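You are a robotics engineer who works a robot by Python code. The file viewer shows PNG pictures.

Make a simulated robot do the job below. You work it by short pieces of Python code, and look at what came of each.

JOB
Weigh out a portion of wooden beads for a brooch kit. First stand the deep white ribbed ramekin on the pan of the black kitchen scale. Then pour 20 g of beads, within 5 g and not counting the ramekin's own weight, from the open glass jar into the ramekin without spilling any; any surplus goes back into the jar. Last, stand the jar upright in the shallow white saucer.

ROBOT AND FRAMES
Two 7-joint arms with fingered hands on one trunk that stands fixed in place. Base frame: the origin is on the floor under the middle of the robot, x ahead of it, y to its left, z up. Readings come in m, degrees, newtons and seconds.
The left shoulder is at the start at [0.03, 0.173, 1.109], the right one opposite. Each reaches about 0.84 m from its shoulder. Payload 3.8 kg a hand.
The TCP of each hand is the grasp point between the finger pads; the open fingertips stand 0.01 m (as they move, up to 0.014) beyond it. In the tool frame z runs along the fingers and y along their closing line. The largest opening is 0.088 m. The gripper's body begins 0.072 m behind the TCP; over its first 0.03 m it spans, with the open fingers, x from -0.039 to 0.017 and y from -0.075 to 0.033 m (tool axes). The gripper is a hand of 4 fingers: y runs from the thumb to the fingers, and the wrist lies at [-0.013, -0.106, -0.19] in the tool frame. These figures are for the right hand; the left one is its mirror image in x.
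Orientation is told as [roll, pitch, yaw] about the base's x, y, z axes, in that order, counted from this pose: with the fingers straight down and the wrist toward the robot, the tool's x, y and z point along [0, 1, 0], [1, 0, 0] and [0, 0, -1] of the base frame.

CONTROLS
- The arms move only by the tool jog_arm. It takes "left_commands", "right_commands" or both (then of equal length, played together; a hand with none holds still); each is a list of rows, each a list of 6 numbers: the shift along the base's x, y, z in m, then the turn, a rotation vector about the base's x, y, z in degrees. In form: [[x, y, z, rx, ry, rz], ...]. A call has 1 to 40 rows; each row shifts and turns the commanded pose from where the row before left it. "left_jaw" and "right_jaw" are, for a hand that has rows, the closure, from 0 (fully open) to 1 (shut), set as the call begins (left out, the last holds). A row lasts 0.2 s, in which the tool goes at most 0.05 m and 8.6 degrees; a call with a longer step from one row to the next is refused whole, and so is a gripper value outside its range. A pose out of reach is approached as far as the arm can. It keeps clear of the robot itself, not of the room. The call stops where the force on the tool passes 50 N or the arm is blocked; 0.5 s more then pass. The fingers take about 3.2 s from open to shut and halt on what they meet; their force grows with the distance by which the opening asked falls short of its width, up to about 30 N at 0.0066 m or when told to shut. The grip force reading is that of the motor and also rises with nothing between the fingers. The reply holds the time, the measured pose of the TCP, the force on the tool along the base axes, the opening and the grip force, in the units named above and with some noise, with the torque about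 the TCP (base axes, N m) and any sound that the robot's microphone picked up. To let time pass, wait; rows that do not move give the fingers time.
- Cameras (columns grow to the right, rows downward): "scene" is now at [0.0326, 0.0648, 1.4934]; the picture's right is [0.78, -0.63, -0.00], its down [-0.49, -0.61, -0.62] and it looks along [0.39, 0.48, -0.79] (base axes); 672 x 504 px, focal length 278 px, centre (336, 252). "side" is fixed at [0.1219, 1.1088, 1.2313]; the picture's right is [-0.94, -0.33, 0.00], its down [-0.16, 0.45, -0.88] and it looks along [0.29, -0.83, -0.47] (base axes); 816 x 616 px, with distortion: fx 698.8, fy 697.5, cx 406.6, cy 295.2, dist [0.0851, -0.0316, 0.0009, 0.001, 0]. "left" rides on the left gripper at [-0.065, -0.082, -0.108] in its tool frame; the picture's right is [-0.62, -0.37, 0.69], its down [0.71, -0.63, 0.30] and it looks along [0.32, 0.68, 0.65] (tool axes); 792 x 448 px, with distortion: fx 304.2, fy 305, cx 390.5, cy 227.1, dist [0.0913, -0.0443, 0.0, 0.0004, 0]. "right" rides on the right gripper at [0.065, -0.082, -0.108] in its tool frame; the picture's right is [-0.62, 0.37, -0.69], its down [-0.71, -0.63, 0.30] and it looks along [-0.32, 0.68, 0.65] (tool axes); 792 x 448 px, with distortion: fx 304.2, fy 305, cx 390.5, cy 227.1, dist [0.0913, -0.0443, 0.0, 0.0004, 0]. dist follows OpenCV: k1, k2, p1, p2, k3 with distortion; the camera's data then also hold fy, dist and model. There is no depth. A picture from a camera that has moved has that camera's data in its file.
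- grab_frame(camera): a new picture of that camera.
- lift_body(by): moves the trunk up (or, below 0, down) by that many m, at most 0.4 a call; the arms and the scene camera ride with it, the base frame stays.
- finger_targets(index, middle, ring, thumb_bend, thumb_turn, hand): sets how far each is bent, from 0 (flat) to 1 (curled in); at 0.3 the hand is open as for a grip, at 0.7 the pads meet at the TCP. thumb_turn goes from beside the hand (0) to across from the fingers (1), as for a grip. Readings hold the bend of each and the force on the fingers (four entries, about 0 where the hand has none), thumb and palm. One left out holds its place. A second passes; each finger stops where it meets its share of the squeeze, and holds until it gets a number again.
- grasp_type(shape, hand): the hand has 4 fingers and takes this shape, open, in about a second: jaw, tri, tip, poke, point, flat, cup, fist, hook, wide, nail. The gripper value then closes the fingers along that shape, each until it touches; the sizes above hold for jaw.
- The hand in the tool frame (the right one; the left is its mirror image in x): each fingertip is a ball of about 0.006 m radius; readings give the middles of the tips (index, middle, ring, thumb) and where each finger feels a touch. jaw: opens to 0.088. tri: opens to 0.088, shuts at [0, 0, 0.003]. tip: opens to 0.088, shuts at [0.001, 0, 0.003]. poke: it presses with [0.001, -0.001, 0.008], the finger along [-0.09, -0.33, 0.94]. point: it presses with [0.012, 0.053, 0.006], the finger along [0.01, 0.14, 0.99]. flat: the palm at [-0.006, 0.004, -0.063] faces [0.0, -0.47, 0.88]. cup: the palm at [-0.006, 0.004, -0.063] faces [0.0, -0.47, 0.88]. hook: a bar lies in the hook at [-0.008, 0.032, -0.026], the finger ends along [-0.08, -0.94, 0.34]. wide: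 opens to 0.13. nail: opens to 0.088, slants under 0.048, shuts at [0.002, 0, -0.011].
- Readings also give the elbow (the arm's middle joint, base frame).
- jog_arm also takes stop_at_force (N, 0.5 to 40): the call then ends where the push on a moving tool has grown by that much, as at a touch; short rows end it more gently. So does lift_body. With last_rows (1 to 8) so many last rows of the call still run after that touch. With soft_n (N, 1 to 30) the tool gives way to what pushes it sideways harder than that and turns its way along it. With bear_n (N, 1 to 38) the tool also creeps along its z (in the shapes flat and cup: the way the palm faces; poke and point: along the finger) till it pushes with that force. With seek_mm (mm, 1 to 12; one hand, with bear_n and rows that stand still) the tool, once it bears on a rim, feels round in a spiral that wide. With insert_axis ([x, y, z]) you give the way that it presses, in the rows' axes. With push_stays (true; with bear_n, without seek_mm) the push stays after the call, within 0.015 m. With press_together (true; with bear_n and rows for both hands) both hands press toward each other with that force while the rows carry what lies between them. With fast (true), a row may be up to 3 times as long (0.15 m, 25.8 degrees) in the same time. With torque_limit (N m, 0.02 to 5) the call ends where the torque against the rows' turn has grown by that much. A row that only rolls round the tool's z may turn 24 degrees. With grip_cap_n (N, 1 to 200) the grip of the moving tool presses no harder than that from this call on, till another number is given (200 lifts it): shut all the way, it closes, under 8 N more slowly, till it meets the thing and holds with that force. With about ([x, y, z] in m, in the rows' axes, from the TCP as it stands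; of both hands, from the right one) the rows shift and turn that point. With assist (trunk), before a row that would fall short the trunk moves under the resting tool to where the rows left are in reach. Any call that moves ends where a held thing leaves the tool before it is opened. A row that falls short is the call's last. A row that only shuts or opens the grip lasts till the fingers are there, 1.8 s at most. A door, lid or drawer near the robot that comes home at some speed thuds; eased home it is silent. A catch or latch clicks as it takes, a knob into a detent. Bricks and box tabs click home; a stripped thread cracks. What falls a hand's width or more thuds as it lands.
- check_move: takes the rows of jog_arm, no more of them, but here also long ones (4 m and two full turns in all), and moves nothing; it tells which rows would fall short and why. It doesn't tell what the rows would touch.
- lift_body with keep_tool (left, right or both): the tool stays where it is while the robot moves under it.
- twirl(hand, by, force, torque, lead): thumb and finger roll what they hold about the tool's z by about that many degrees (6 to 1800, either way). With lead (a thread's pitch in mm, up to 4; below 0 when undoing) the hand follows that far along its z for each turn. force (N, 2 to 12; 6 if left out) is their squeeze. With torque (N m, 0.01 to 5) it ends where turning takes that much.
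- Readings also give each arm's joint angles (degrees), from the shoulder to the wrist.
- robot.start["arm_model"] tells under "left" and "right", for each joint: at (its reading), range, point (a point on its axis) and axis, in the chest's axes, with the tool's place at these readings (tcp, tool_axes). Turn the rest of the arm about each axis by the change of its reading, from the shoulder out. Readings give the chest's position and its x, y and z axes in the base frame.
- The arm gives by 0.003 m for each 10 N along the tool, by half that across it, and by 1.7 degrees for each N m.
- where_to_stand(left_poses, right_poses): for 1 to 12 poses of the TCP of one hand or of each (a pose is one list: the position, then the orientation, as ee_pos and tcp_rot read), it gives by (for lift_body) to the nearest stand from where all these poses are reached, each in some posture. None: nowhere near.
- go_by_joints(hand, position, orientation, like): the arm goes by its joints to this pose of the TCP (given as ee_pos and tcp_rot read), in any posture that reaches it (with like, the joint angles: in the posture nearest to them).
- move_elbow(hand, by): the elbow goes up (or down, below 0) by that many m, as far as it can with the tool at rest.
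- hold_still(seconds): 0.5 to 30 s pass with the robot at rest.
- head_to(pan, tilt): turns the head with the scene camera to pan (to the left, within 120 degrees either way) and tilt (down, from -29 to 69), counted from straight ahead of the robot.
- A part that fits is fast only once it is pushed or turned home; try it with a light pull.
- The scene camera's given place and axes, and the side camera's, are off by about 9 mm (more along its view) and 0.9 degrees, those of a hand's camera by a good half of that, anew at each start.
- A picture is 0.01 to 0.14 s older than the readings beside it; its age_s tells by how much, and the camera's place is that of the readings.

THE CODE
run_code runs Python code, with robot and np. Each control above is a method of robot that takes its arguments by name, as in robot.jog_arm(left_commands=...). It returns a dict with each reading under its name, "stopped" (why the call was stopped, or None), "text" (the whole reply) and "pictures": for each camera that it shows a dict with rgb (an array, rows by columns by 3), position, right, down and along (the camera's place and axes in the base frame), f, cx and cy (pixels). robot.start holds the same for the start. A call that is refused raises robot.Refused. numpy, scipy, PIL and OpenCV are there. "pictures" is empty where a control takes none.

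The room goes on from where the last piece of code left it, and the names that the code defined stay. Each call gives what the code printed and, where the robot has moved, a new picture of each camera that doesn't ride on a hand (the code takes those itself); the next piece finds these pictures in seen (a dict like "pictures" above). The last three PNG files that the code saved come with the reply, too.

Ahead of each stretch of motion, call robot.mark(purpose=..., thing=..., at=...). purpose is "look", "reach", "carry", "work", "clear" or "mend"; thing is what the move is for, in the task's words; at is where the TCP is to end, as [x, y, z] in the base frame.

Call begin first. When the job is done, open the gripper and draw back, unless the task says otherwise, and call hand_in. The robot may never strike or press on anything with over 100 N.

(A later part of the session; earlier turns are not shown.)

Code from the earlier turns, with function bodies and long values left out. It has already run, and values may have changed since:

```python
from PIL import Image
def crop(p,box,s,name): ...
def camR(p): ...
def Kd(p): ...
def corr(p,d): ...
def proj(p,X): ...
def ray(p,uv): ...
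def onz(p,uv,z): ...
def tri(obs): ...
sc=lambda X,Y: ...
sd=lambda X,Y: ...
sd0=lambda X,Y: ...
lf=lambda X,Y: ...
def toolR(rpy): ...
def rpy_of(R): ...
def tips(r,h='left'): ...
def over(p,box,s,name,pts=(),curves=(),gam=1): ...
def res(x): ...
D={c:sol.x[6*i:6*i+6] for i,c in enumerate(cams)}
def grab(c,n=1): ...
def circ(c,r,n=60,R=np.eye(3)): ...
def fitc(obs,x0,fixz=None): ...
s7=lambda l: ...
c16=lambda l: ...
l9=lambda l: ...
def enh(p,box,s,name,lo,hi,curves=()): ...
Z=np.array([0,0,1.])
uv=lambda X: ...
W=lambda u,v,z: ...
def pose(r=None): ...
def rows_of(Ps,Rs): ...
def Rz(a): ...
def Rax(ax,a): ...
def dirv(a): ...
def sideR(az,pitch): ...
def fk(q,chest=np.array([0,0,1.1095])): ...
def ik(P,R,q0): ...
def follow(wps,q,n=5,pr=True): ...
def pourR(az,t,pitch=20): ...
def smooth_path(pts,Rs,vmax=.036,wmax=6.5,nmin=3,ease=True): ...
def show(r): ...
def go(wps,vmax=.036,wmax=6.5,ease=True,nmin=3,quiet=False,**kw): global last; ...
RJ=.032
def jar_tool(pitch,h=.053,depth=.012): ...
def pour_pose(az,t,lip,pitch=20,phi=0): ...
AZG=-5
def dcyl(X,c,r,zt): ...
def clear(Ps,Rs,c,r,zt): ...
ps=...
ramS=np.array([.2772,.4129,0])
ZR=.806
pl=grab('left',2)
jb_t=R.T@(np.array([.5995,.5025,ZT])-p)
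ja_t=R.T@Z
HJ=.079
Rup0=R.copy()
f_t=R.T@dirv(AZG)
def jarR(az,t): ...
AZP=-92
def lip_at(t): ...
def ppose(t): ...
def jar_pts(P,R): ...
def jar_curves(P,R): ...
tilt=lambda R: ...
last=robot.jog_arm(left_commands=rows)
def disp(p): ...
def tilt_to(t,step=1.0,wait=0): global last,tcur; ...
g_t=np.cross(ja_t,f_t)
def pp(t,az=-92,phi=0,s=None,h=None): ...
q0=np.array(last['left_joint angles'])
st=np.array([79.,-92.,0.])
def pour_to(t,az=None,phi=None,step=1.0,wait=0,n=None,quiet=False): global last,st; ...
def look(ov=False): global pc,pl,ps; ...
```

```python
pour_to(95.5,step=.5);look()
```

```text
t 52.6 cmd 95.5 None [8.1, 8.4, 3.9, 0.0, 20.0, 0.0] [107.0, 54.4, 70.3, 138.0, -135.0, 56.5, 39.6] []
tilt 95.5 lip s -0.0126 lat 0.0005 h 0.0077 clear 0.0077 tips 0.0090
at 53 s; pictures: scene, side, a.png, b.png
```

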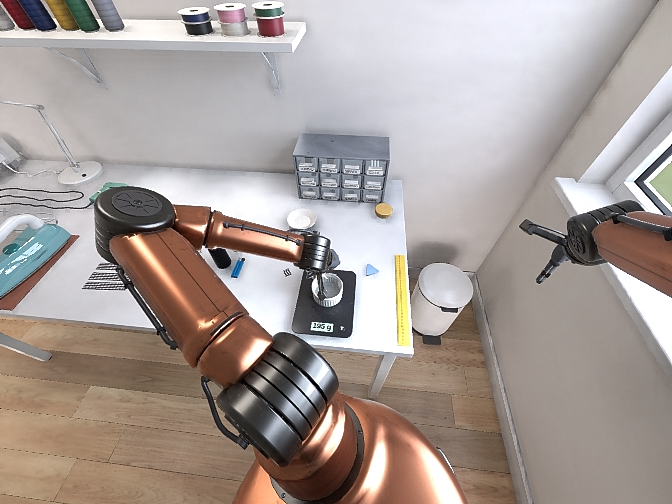

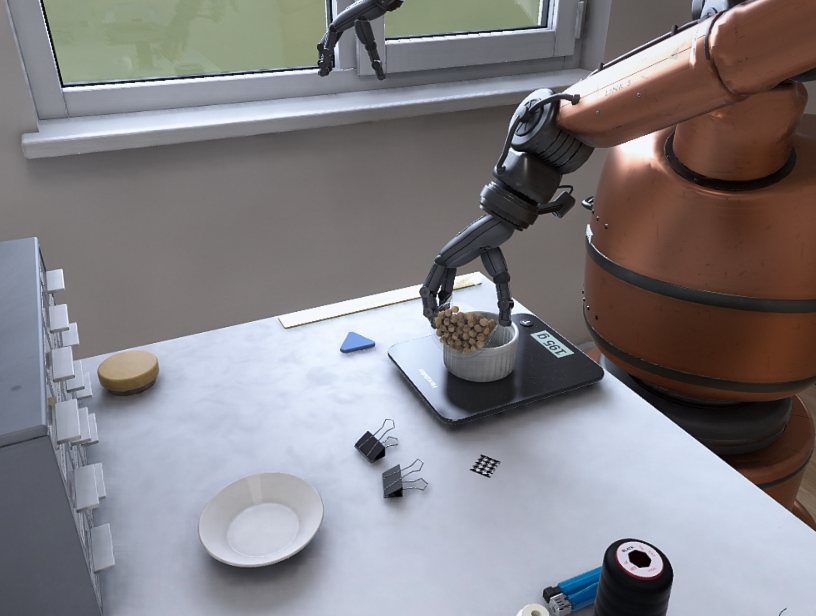

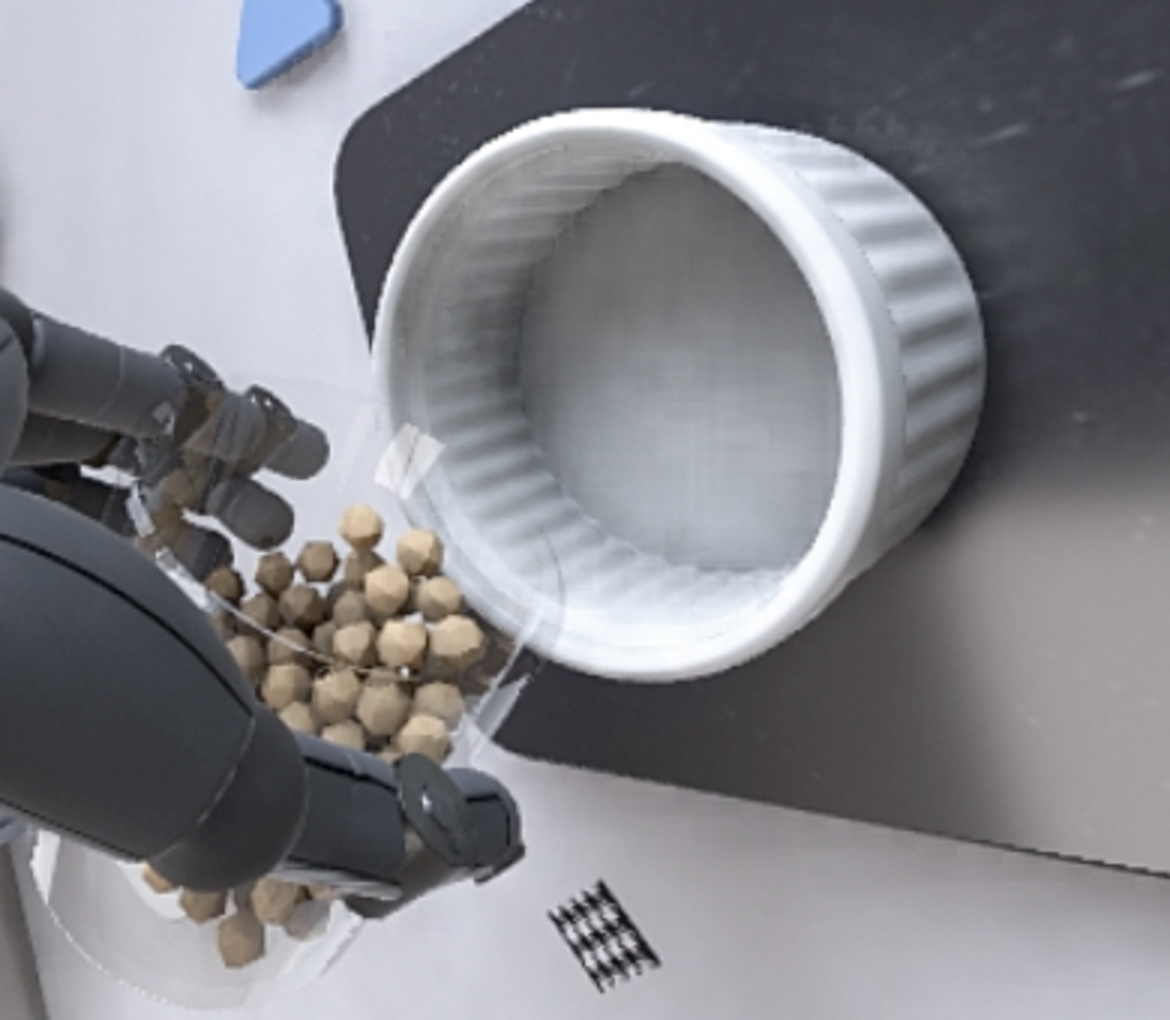

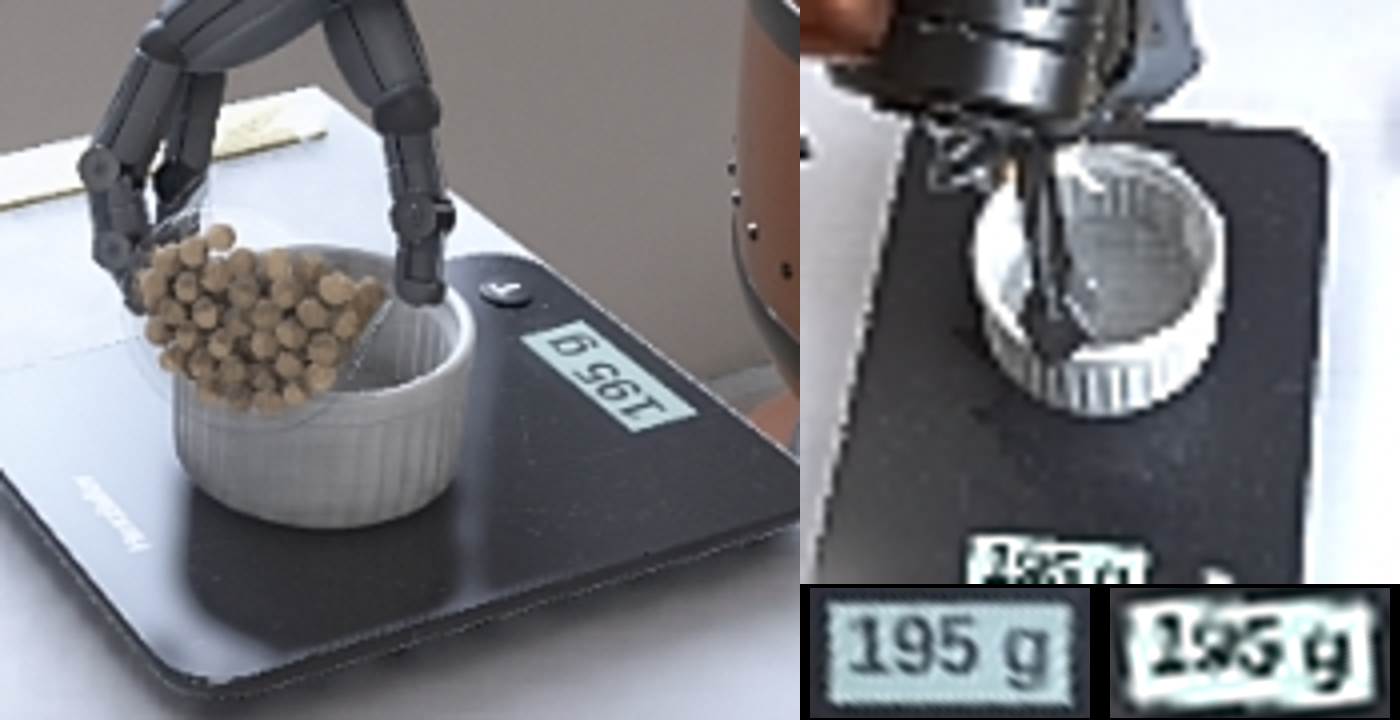

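```python
pour_to(98,step=.5);look()
```

```text
t 53.6 cmd 98 None [8.2, 8.3, 3.8, 0.1, 20.0, 0.0] [106.1, 54.7, 69.7, 139.0, -137.5, 59.4, 41.1] []
tilt 97.6 lip s -0.0126 lat 0.0007 h 0.0076 clear 0.0076 tips 0.0097
at 56 s; pictures: scene, side, a.png, b.png
```

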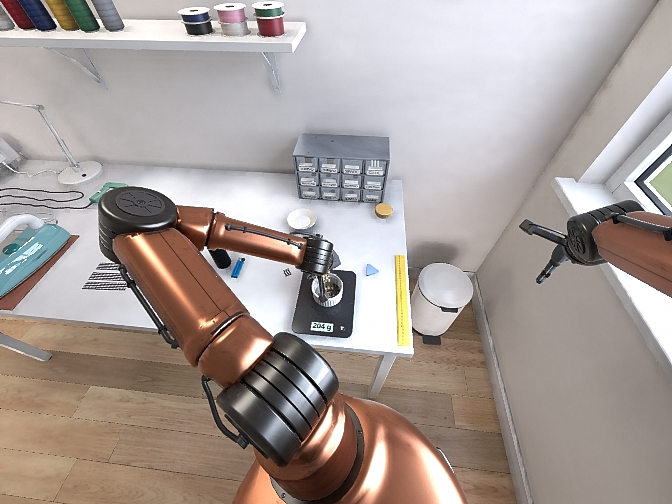

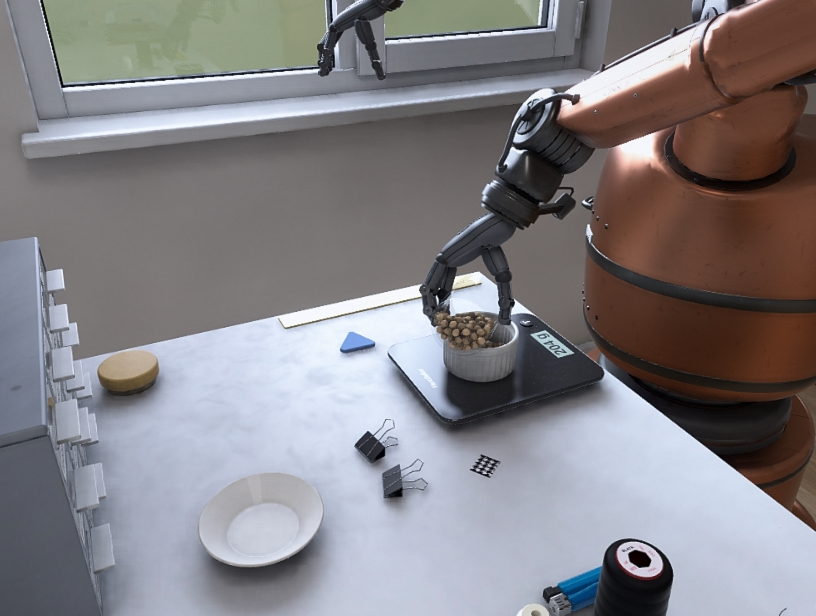

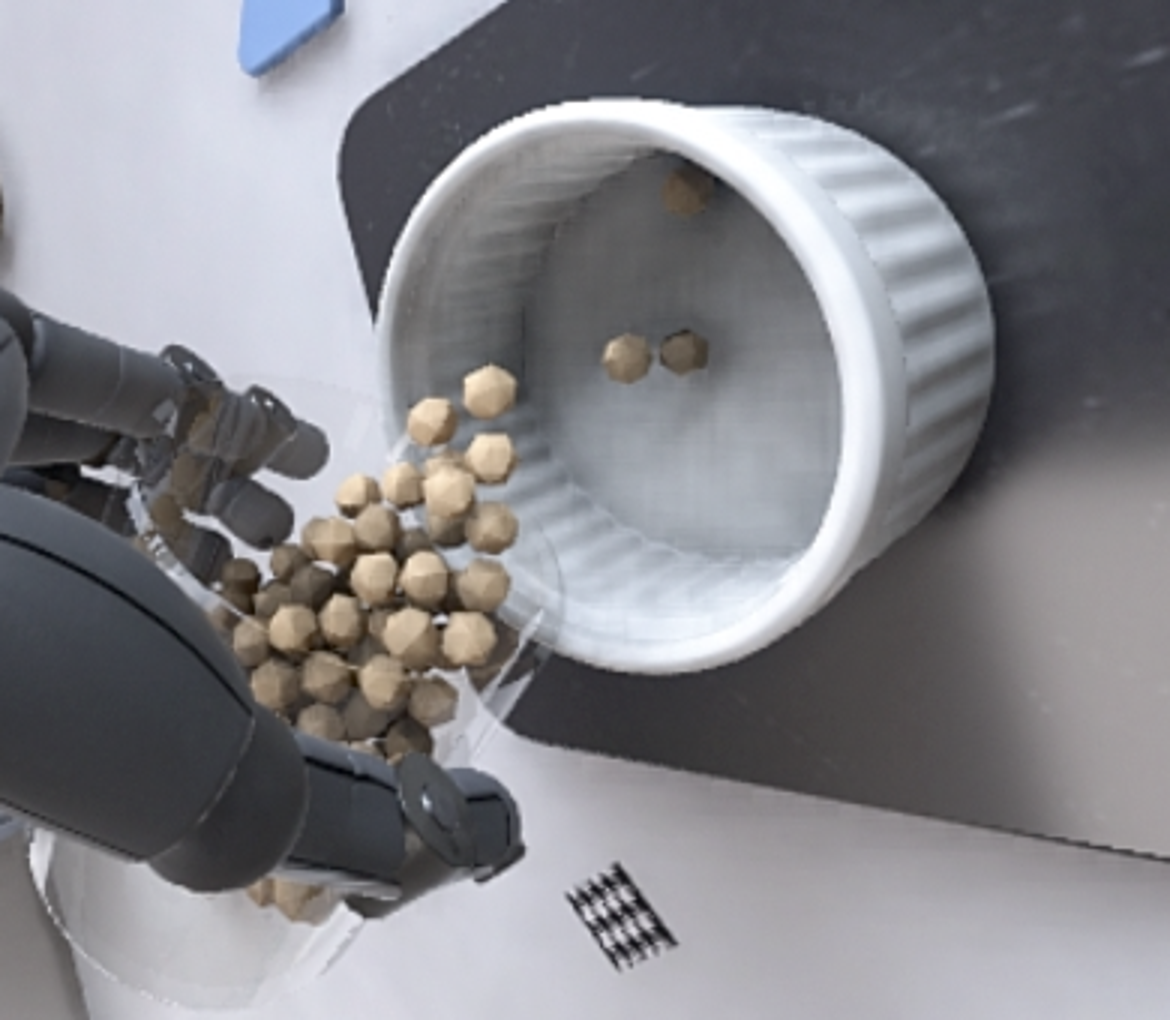

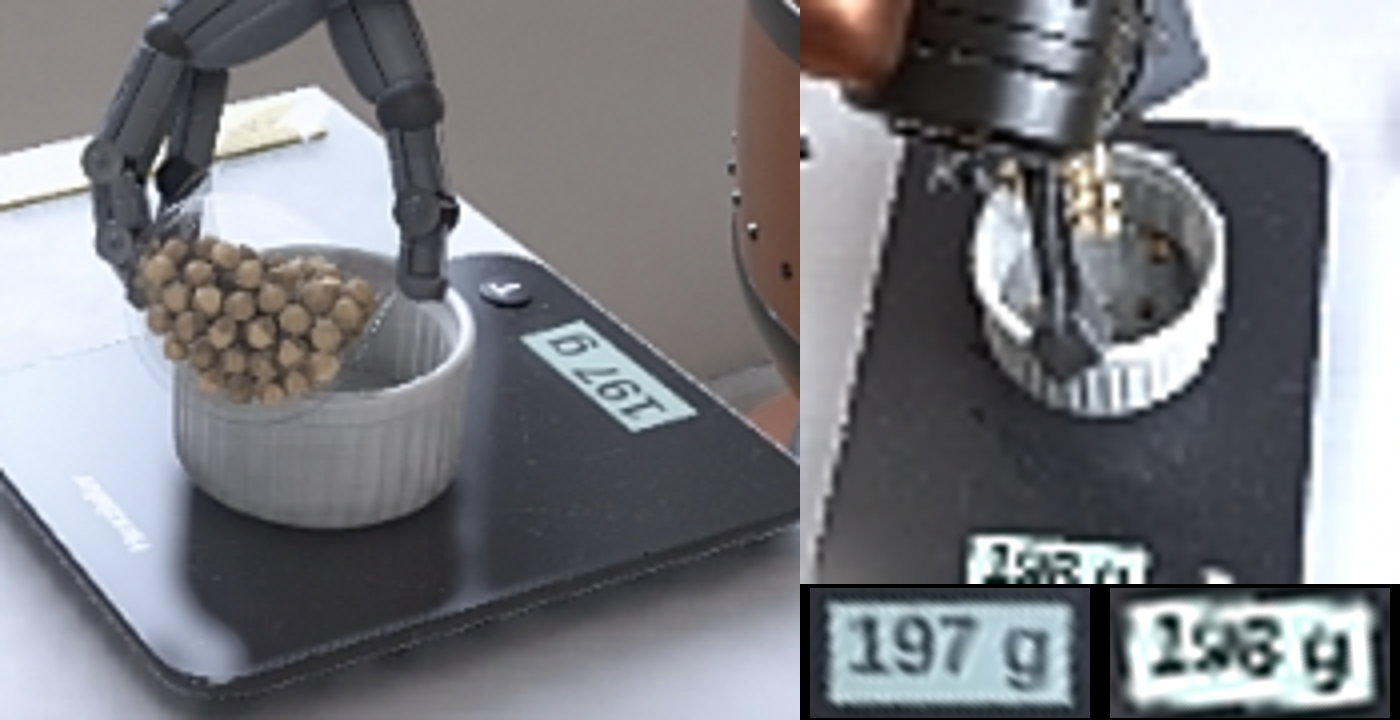

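```python
look()
```

```text
tilt 97.6 lip s -0.0126 lat 0.0007 h 0.0076 clear 0.0076 tips 0.0097
at 57 s; pictures: a.png, b.png
```

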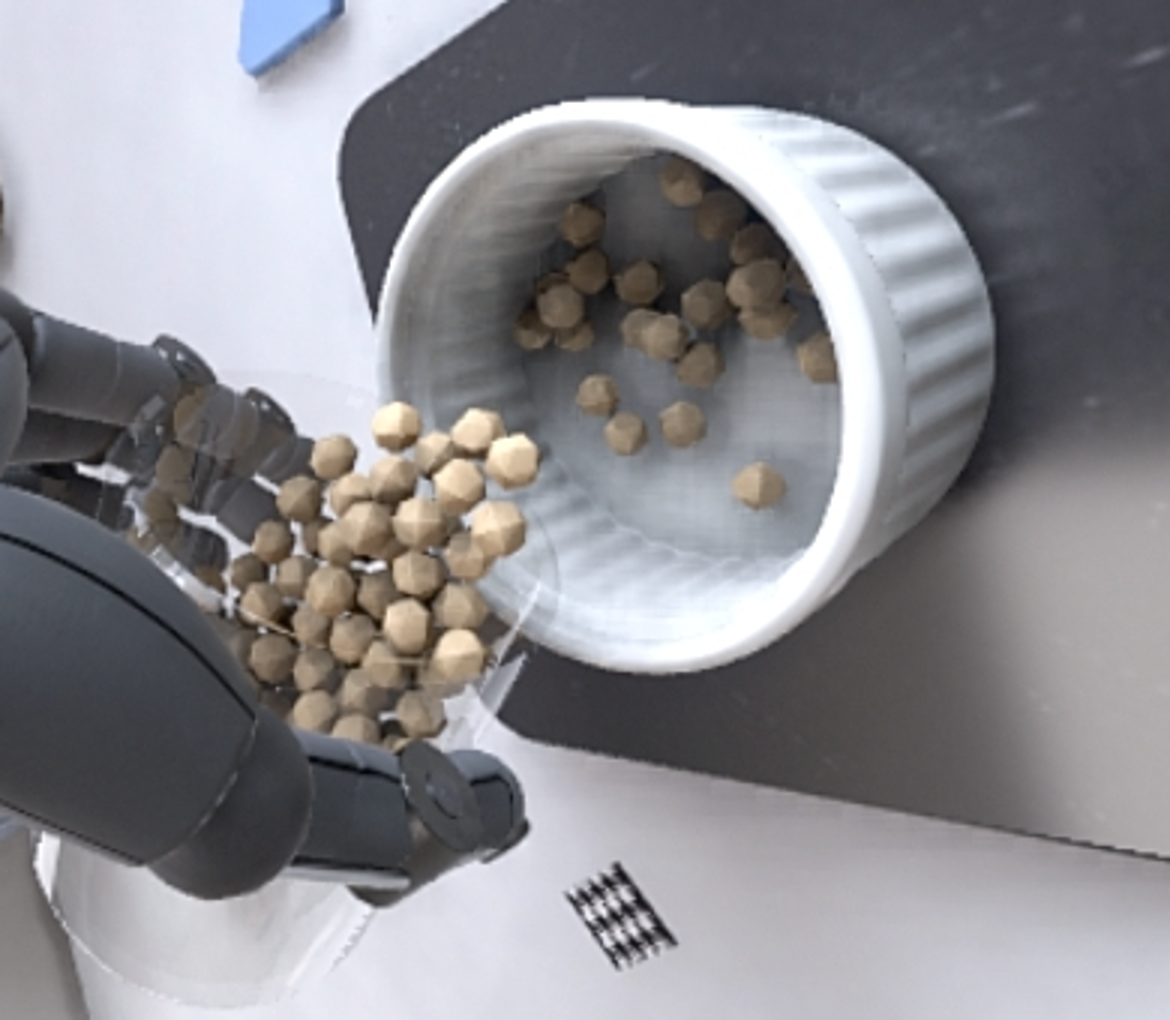

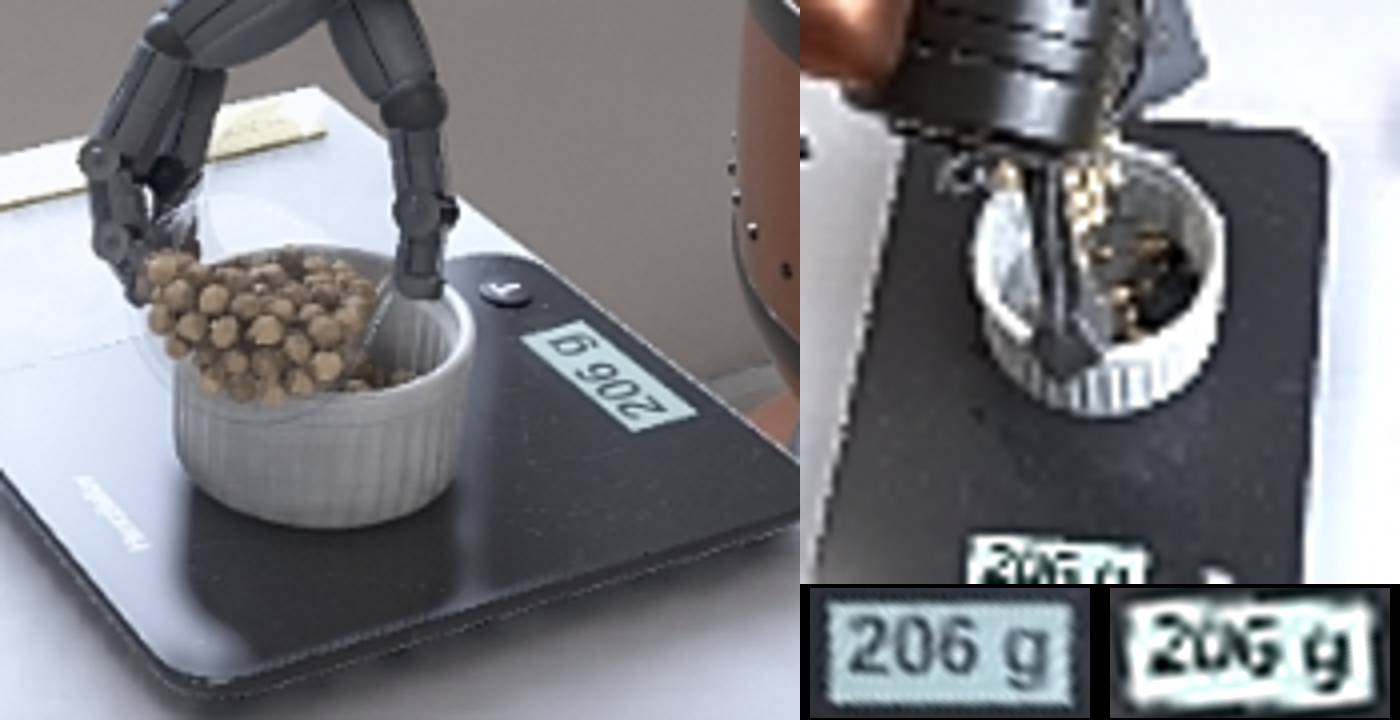

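```python
def quick():
    global pl,ps
    a=robot.grab_frame(camera='left')['pictures']['left'];b=robot.grab_frame(camera='side')['pictures']['side']
    pl=corr(a,D['left']);ps=corr(b,D['side'])
    im=over(pl,(290,80,680,420),2.5,None,gam=.8);im.paste(disp(ps),(690,715));im.save('a.png',compress_level=1)
last=robot.hold_still(seconds=.5);quick();show(last)
```

```text
t 57.4 stopped None
  left_ee_pos [0.2781, 0.4493, 0.8379]
  left_tcp_rot [27.9, 14.8, 0.0]
  left_force [-0.1, -0.5, -2.6]
  left_mean force [0.06, -0.4, -2.82]
  left_wrist_torque [-0.05, 0.02, 0.03]
  left_finger_gap 0.0582
  left_grip_force 20.0
  left_shape jaw
  left_bend [0.44, 0.45, 0.44, 0.45, 0.98]
  left_finger forces [9.2, 8.7, 2.5, 0.0, 20.7, 0.0]
  left_fingertips [[-0.0043, 0.0338, 0.0043], [0.0088, 0.0329, 0.0039], [0.0235, 0.0353, 0.0], [-0.003, -0.0352, 0.0033]]
  left_touch [[-0.0056, 0.0321, -0.0136], [0.009, 0.0297, 0.0026], [0.0225, 0.0311, -0.0003], [-0.0015, -0.0321, -0.0011]]
  left_joint angles [106.1, 54.7, 69.7, 139.1, -137.5, 59.4, 41.1]
  left_elbow [-0.0131, 0.4835, 1.1809]
  chest position [0.0011, -0.0001, 1.1084]
at 57 s; pictures: scene, side, a.png
```

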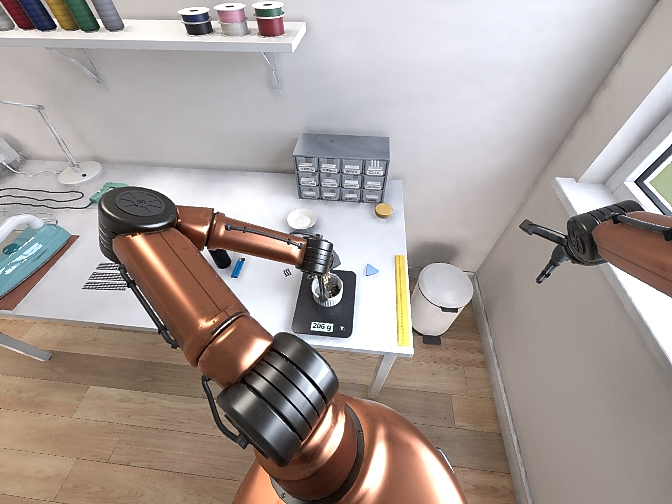

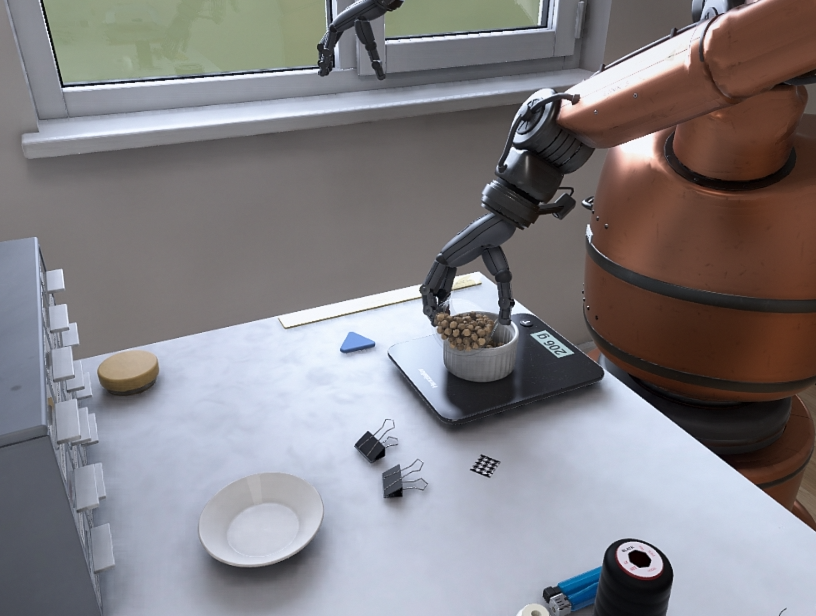

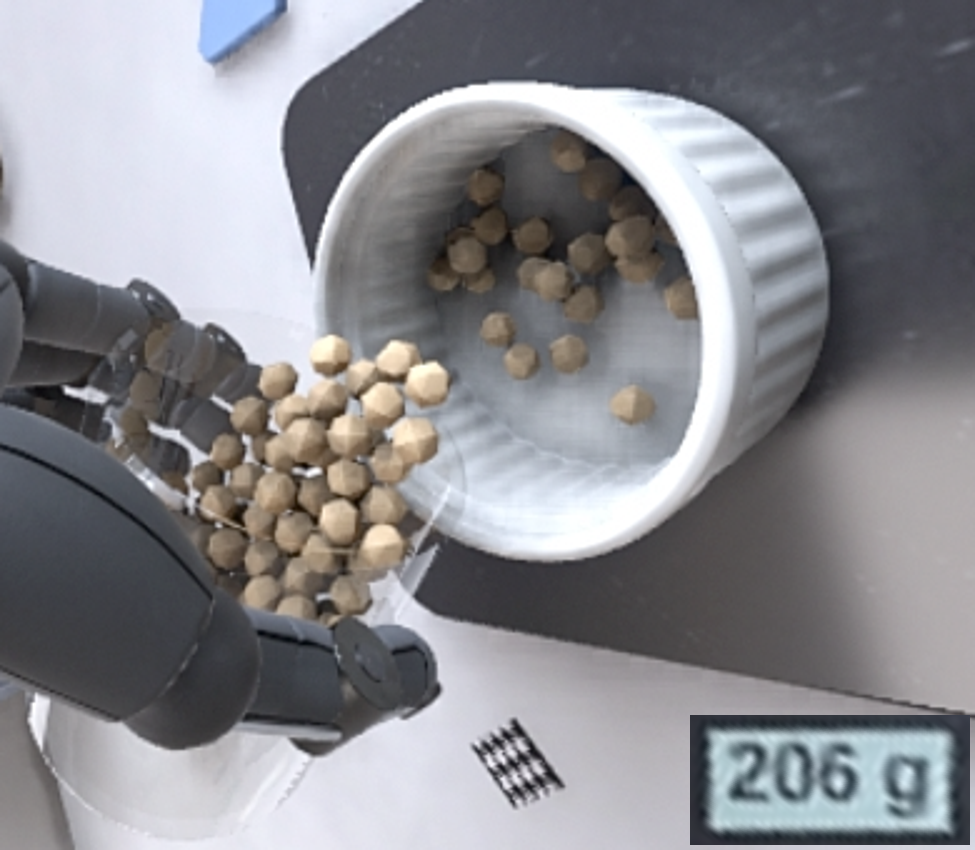

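```python
def pulse(ts):
    global st,last
    m=[pp(t,st[1],st[2]) for t in [st[0]]+list(ts)]
    last=robot.jog_arm(left_commands=rows_of([a for a,b in m],[b for a,b in m]));st[0]=ts[-1]
    print('t',last['clock'],last['stopped'],last['left_finger forces'],last['left_joint angles'],tilt(pose()[1]))
pulse([100,101.5,102,102,99.5,97]);quick()
```

```text
t 58.9 None [9.2, 8.8, 2.5, 0.1, 20.7, 0.0] [106.0, 54.3, 69.7, 138.7, -136.6, 58.7, 40.9] 97.23963246882735
at 59 s; pictures: scene, side, a.png
```

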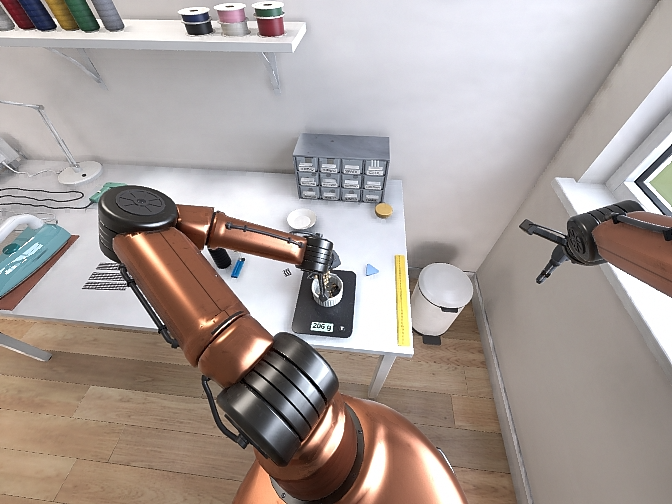

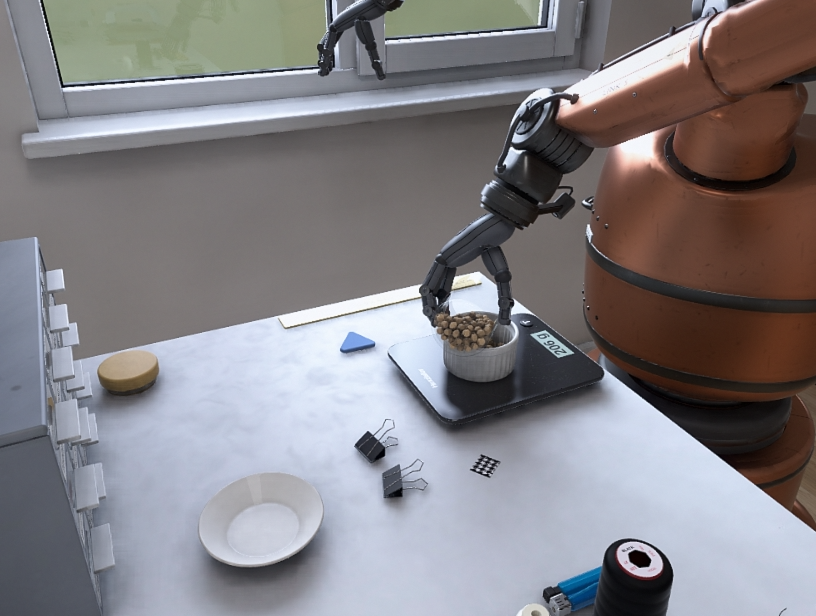

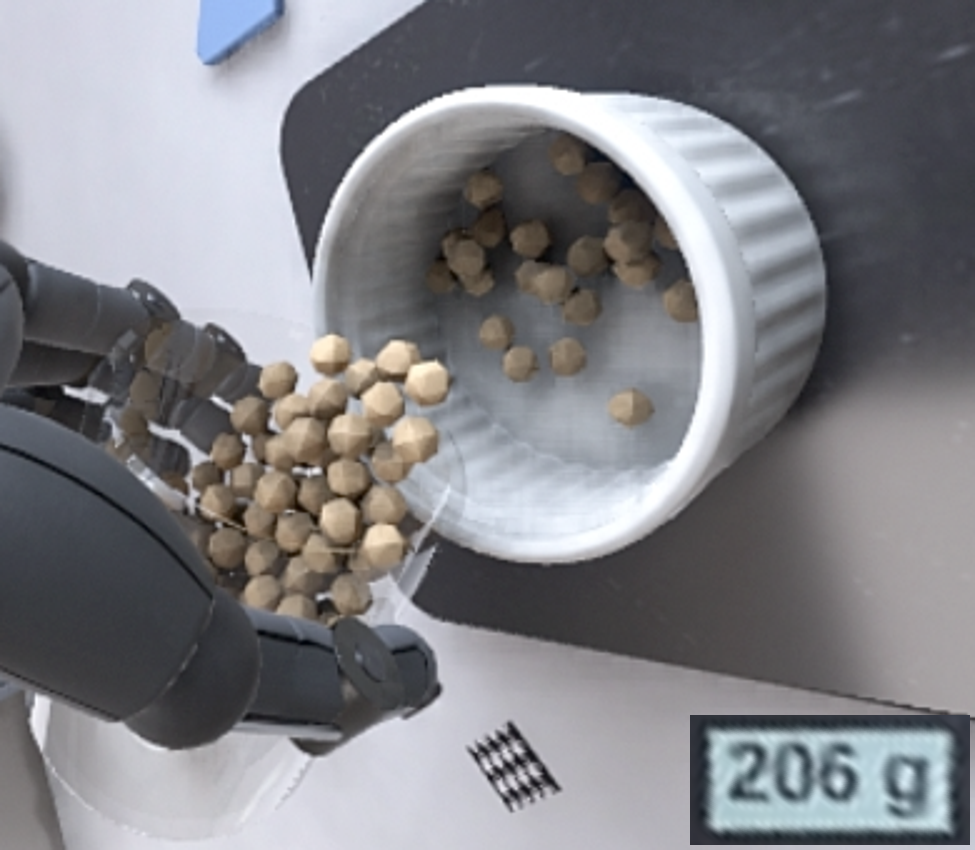

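```python
pulse([100.5,103.5,105,105,101,97]);quick()
```

```text
t 60.7 None [9.2, 8.8, 2.5, 0.0, 20.8, 0.1] [106.2, 54.0, 69.4, 138.5, -136.7, 57.7, 41.1] 96.95343261473958
at 61 s; pictures: scene, side, a.png
```

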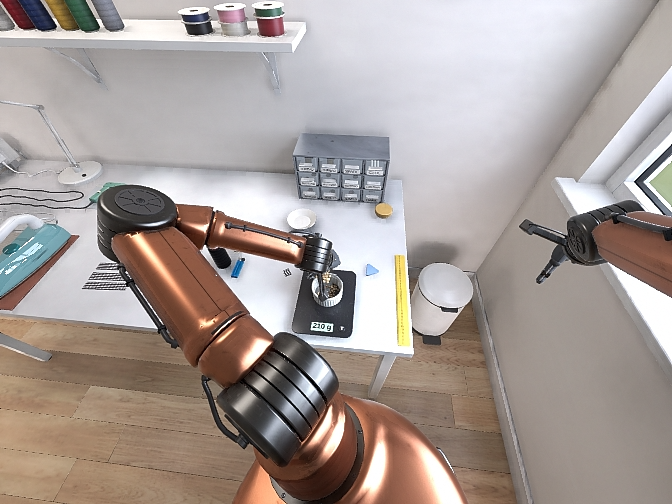

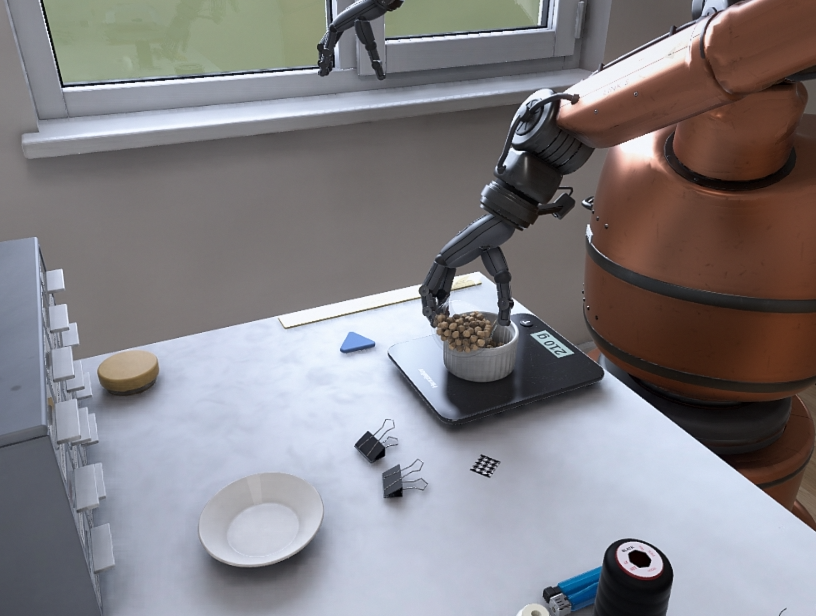

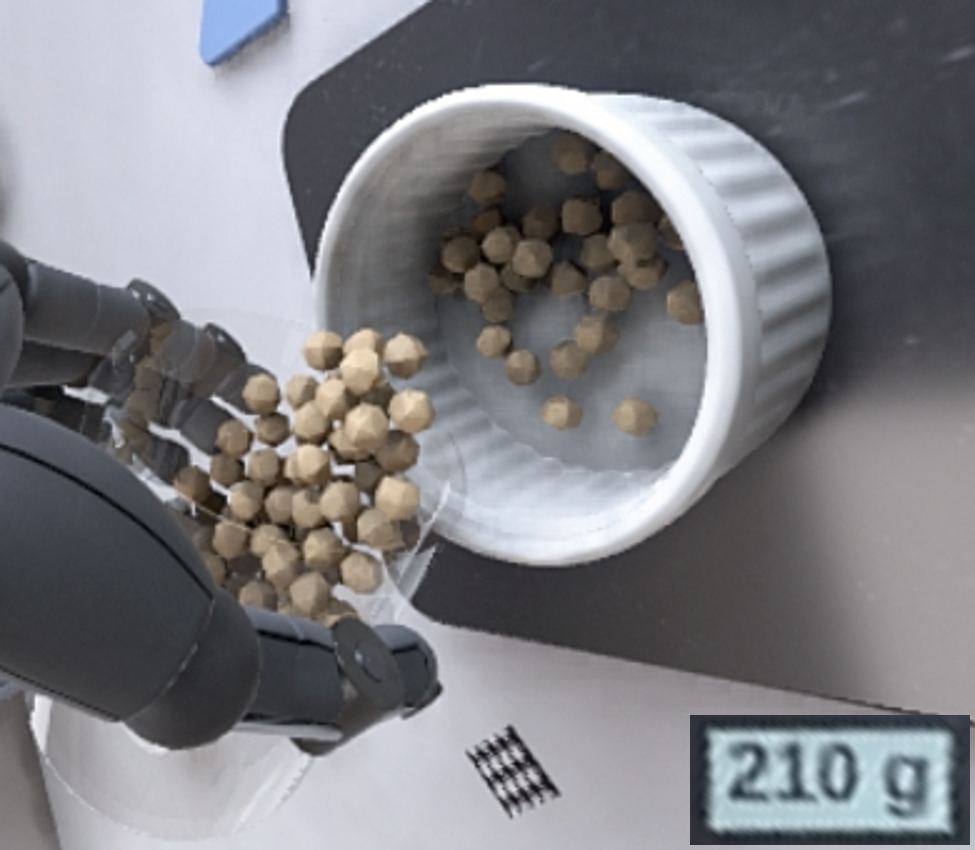

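```python
pulse([100.5,103.5,105.3,105.3,101,97]);quick()
```

```text
t 62.8 None [9.2, 8.8, 2.5, 0.0, 20.7, 0.0] [106.0, 54.5, 69.5, 138.6, -136.9, 58.6, 40.9] 97.14651167760097
at 63 s; pictures: scene, side, a.png
```

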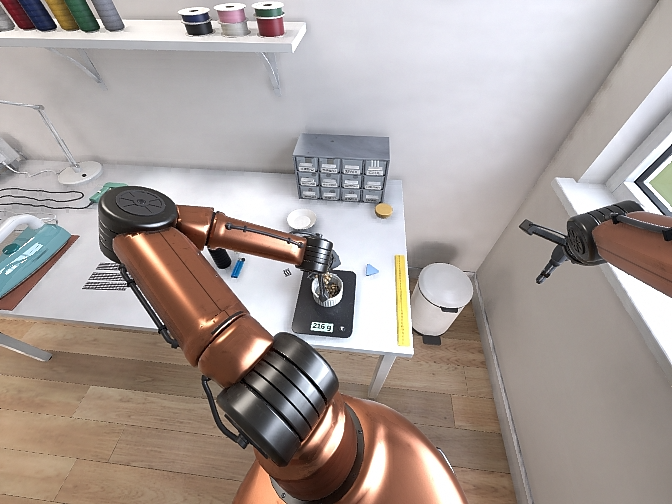

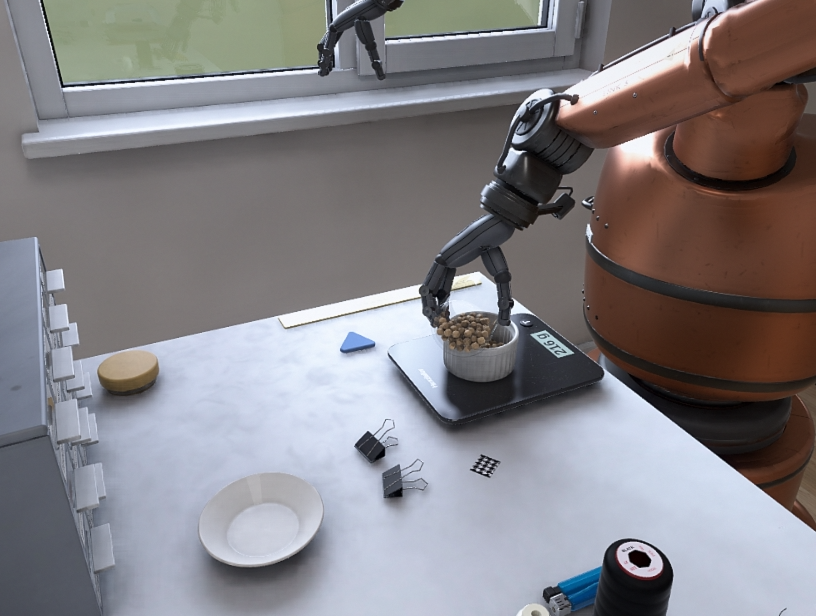

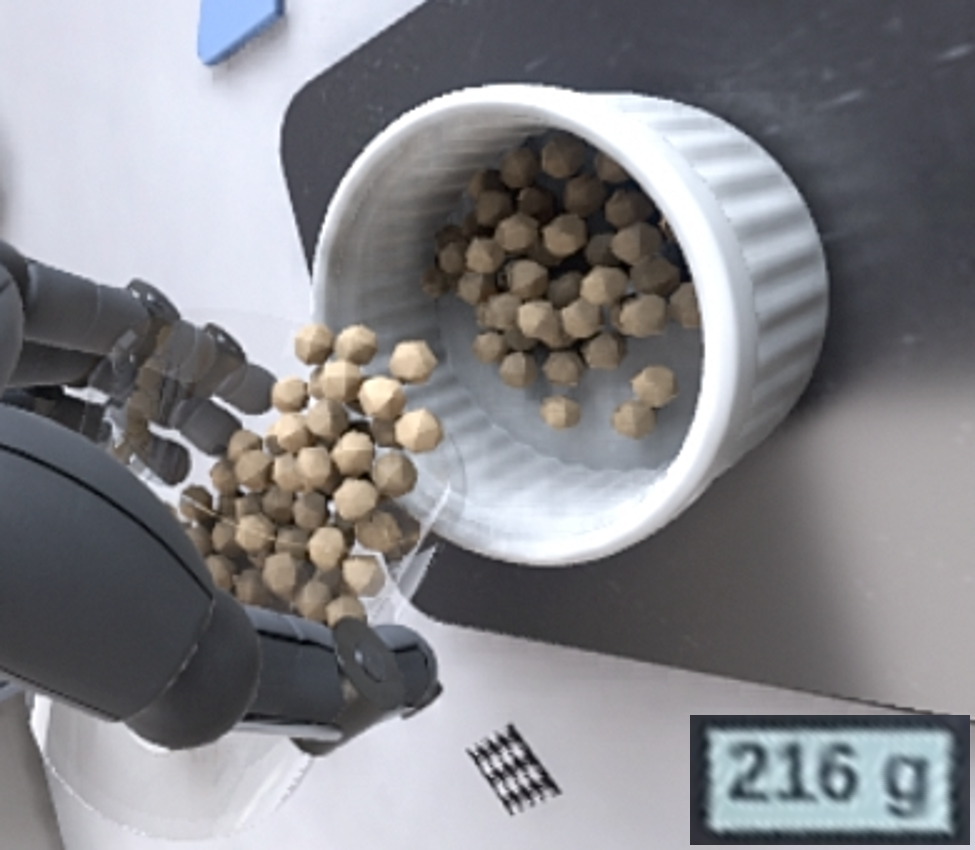

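```python
ts=[97,96,94,91,87.5,84,80,76,72,68,64,60,56,52,48,45,43]
m=[pp(t,-92,np.interp(t,[43,70],[-5,-15]),s=np.interp(t,[43,65],[-.02,-.014])) for t in ts]
c1=[min(dcyl(X,ramS,.044,ZR) for X in jar_pts(a,b)) for a,b in m]
c2=[min(dcyl(a+b@np.array(x),ramS,.044,ZR) for x in last['left_fingertips'])-.007 for a,b in m]
print(np.round(c1,3),np.round(c2,3))
if min(c1)>.006 and min(c2)>.004:
    robot.mark(purpose='work',thing='open glass jar',at=list(map(float,m[-1][0])))
    last=robot.jog_arm(left_commands=rows_of([a for a,b in m],[b for a,b in m]));show(last);look(True)
```

```text
[0.008 0.008 0.008 0.008 0.008 0.008 0.008 0.008 0.008 0.007 0.008 0.008 0.009 0.01  0.01  0.01  0.01 ] [0.011 0.011 0.01  0.009 0.009 0.009 0.01  0.01  0.011 0.012 0.013 0.016 0.018 0.021 0.023 0.025 0.026]
t 66.7 stopped None
  left_ee_pos [0.2812, 0.4661, 0.8397]
  left_tcp_rot [-27.1, 3.3, -5.8]
  left_force [-0.8, 0.3, -3.2]
  left_wrist_torque [-0.05, 0.0, 0.02]
  left_finger_gap 0.0581
  left_grip_force 20.1
  left_shape jaw
  left_bend [0.44, 0.45, 0.44, 0.45, 0.98]
  left_finger forces [9.1, 8.6, 2.5, 0.1, 20.9, 0.0]
  left_fingertips [[-0.0043, 0.0338, 0.0043], [0.0088, 0.0329, 0.0039], [0.0235, 0.0353, 0.0], [-0.003, -0.0352, 0.0033]]
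  left_touch [[-0.0057, 0.0317, -0.0142], [0.0098, 0.0294, 0.0034], [0.0229, 0.0302, -0.0002], [-0.0019, -0.0317, -0.0005]]
  left_joint angles [116.4, 70.7, 80.4, 102.8, -51.2, 50.5, -28.8]
  left_elbow [-0.0785, 0.4782, 1.1058]
  chest position [0.0011, 0.0001, 1.1088]
tilt 43.0 lip s -0.0198 lat 0.0011 h 0.0390 clear 0.0090 tips 0.0258
at 67 s; pictures: scene, side, a.png, b.png
```

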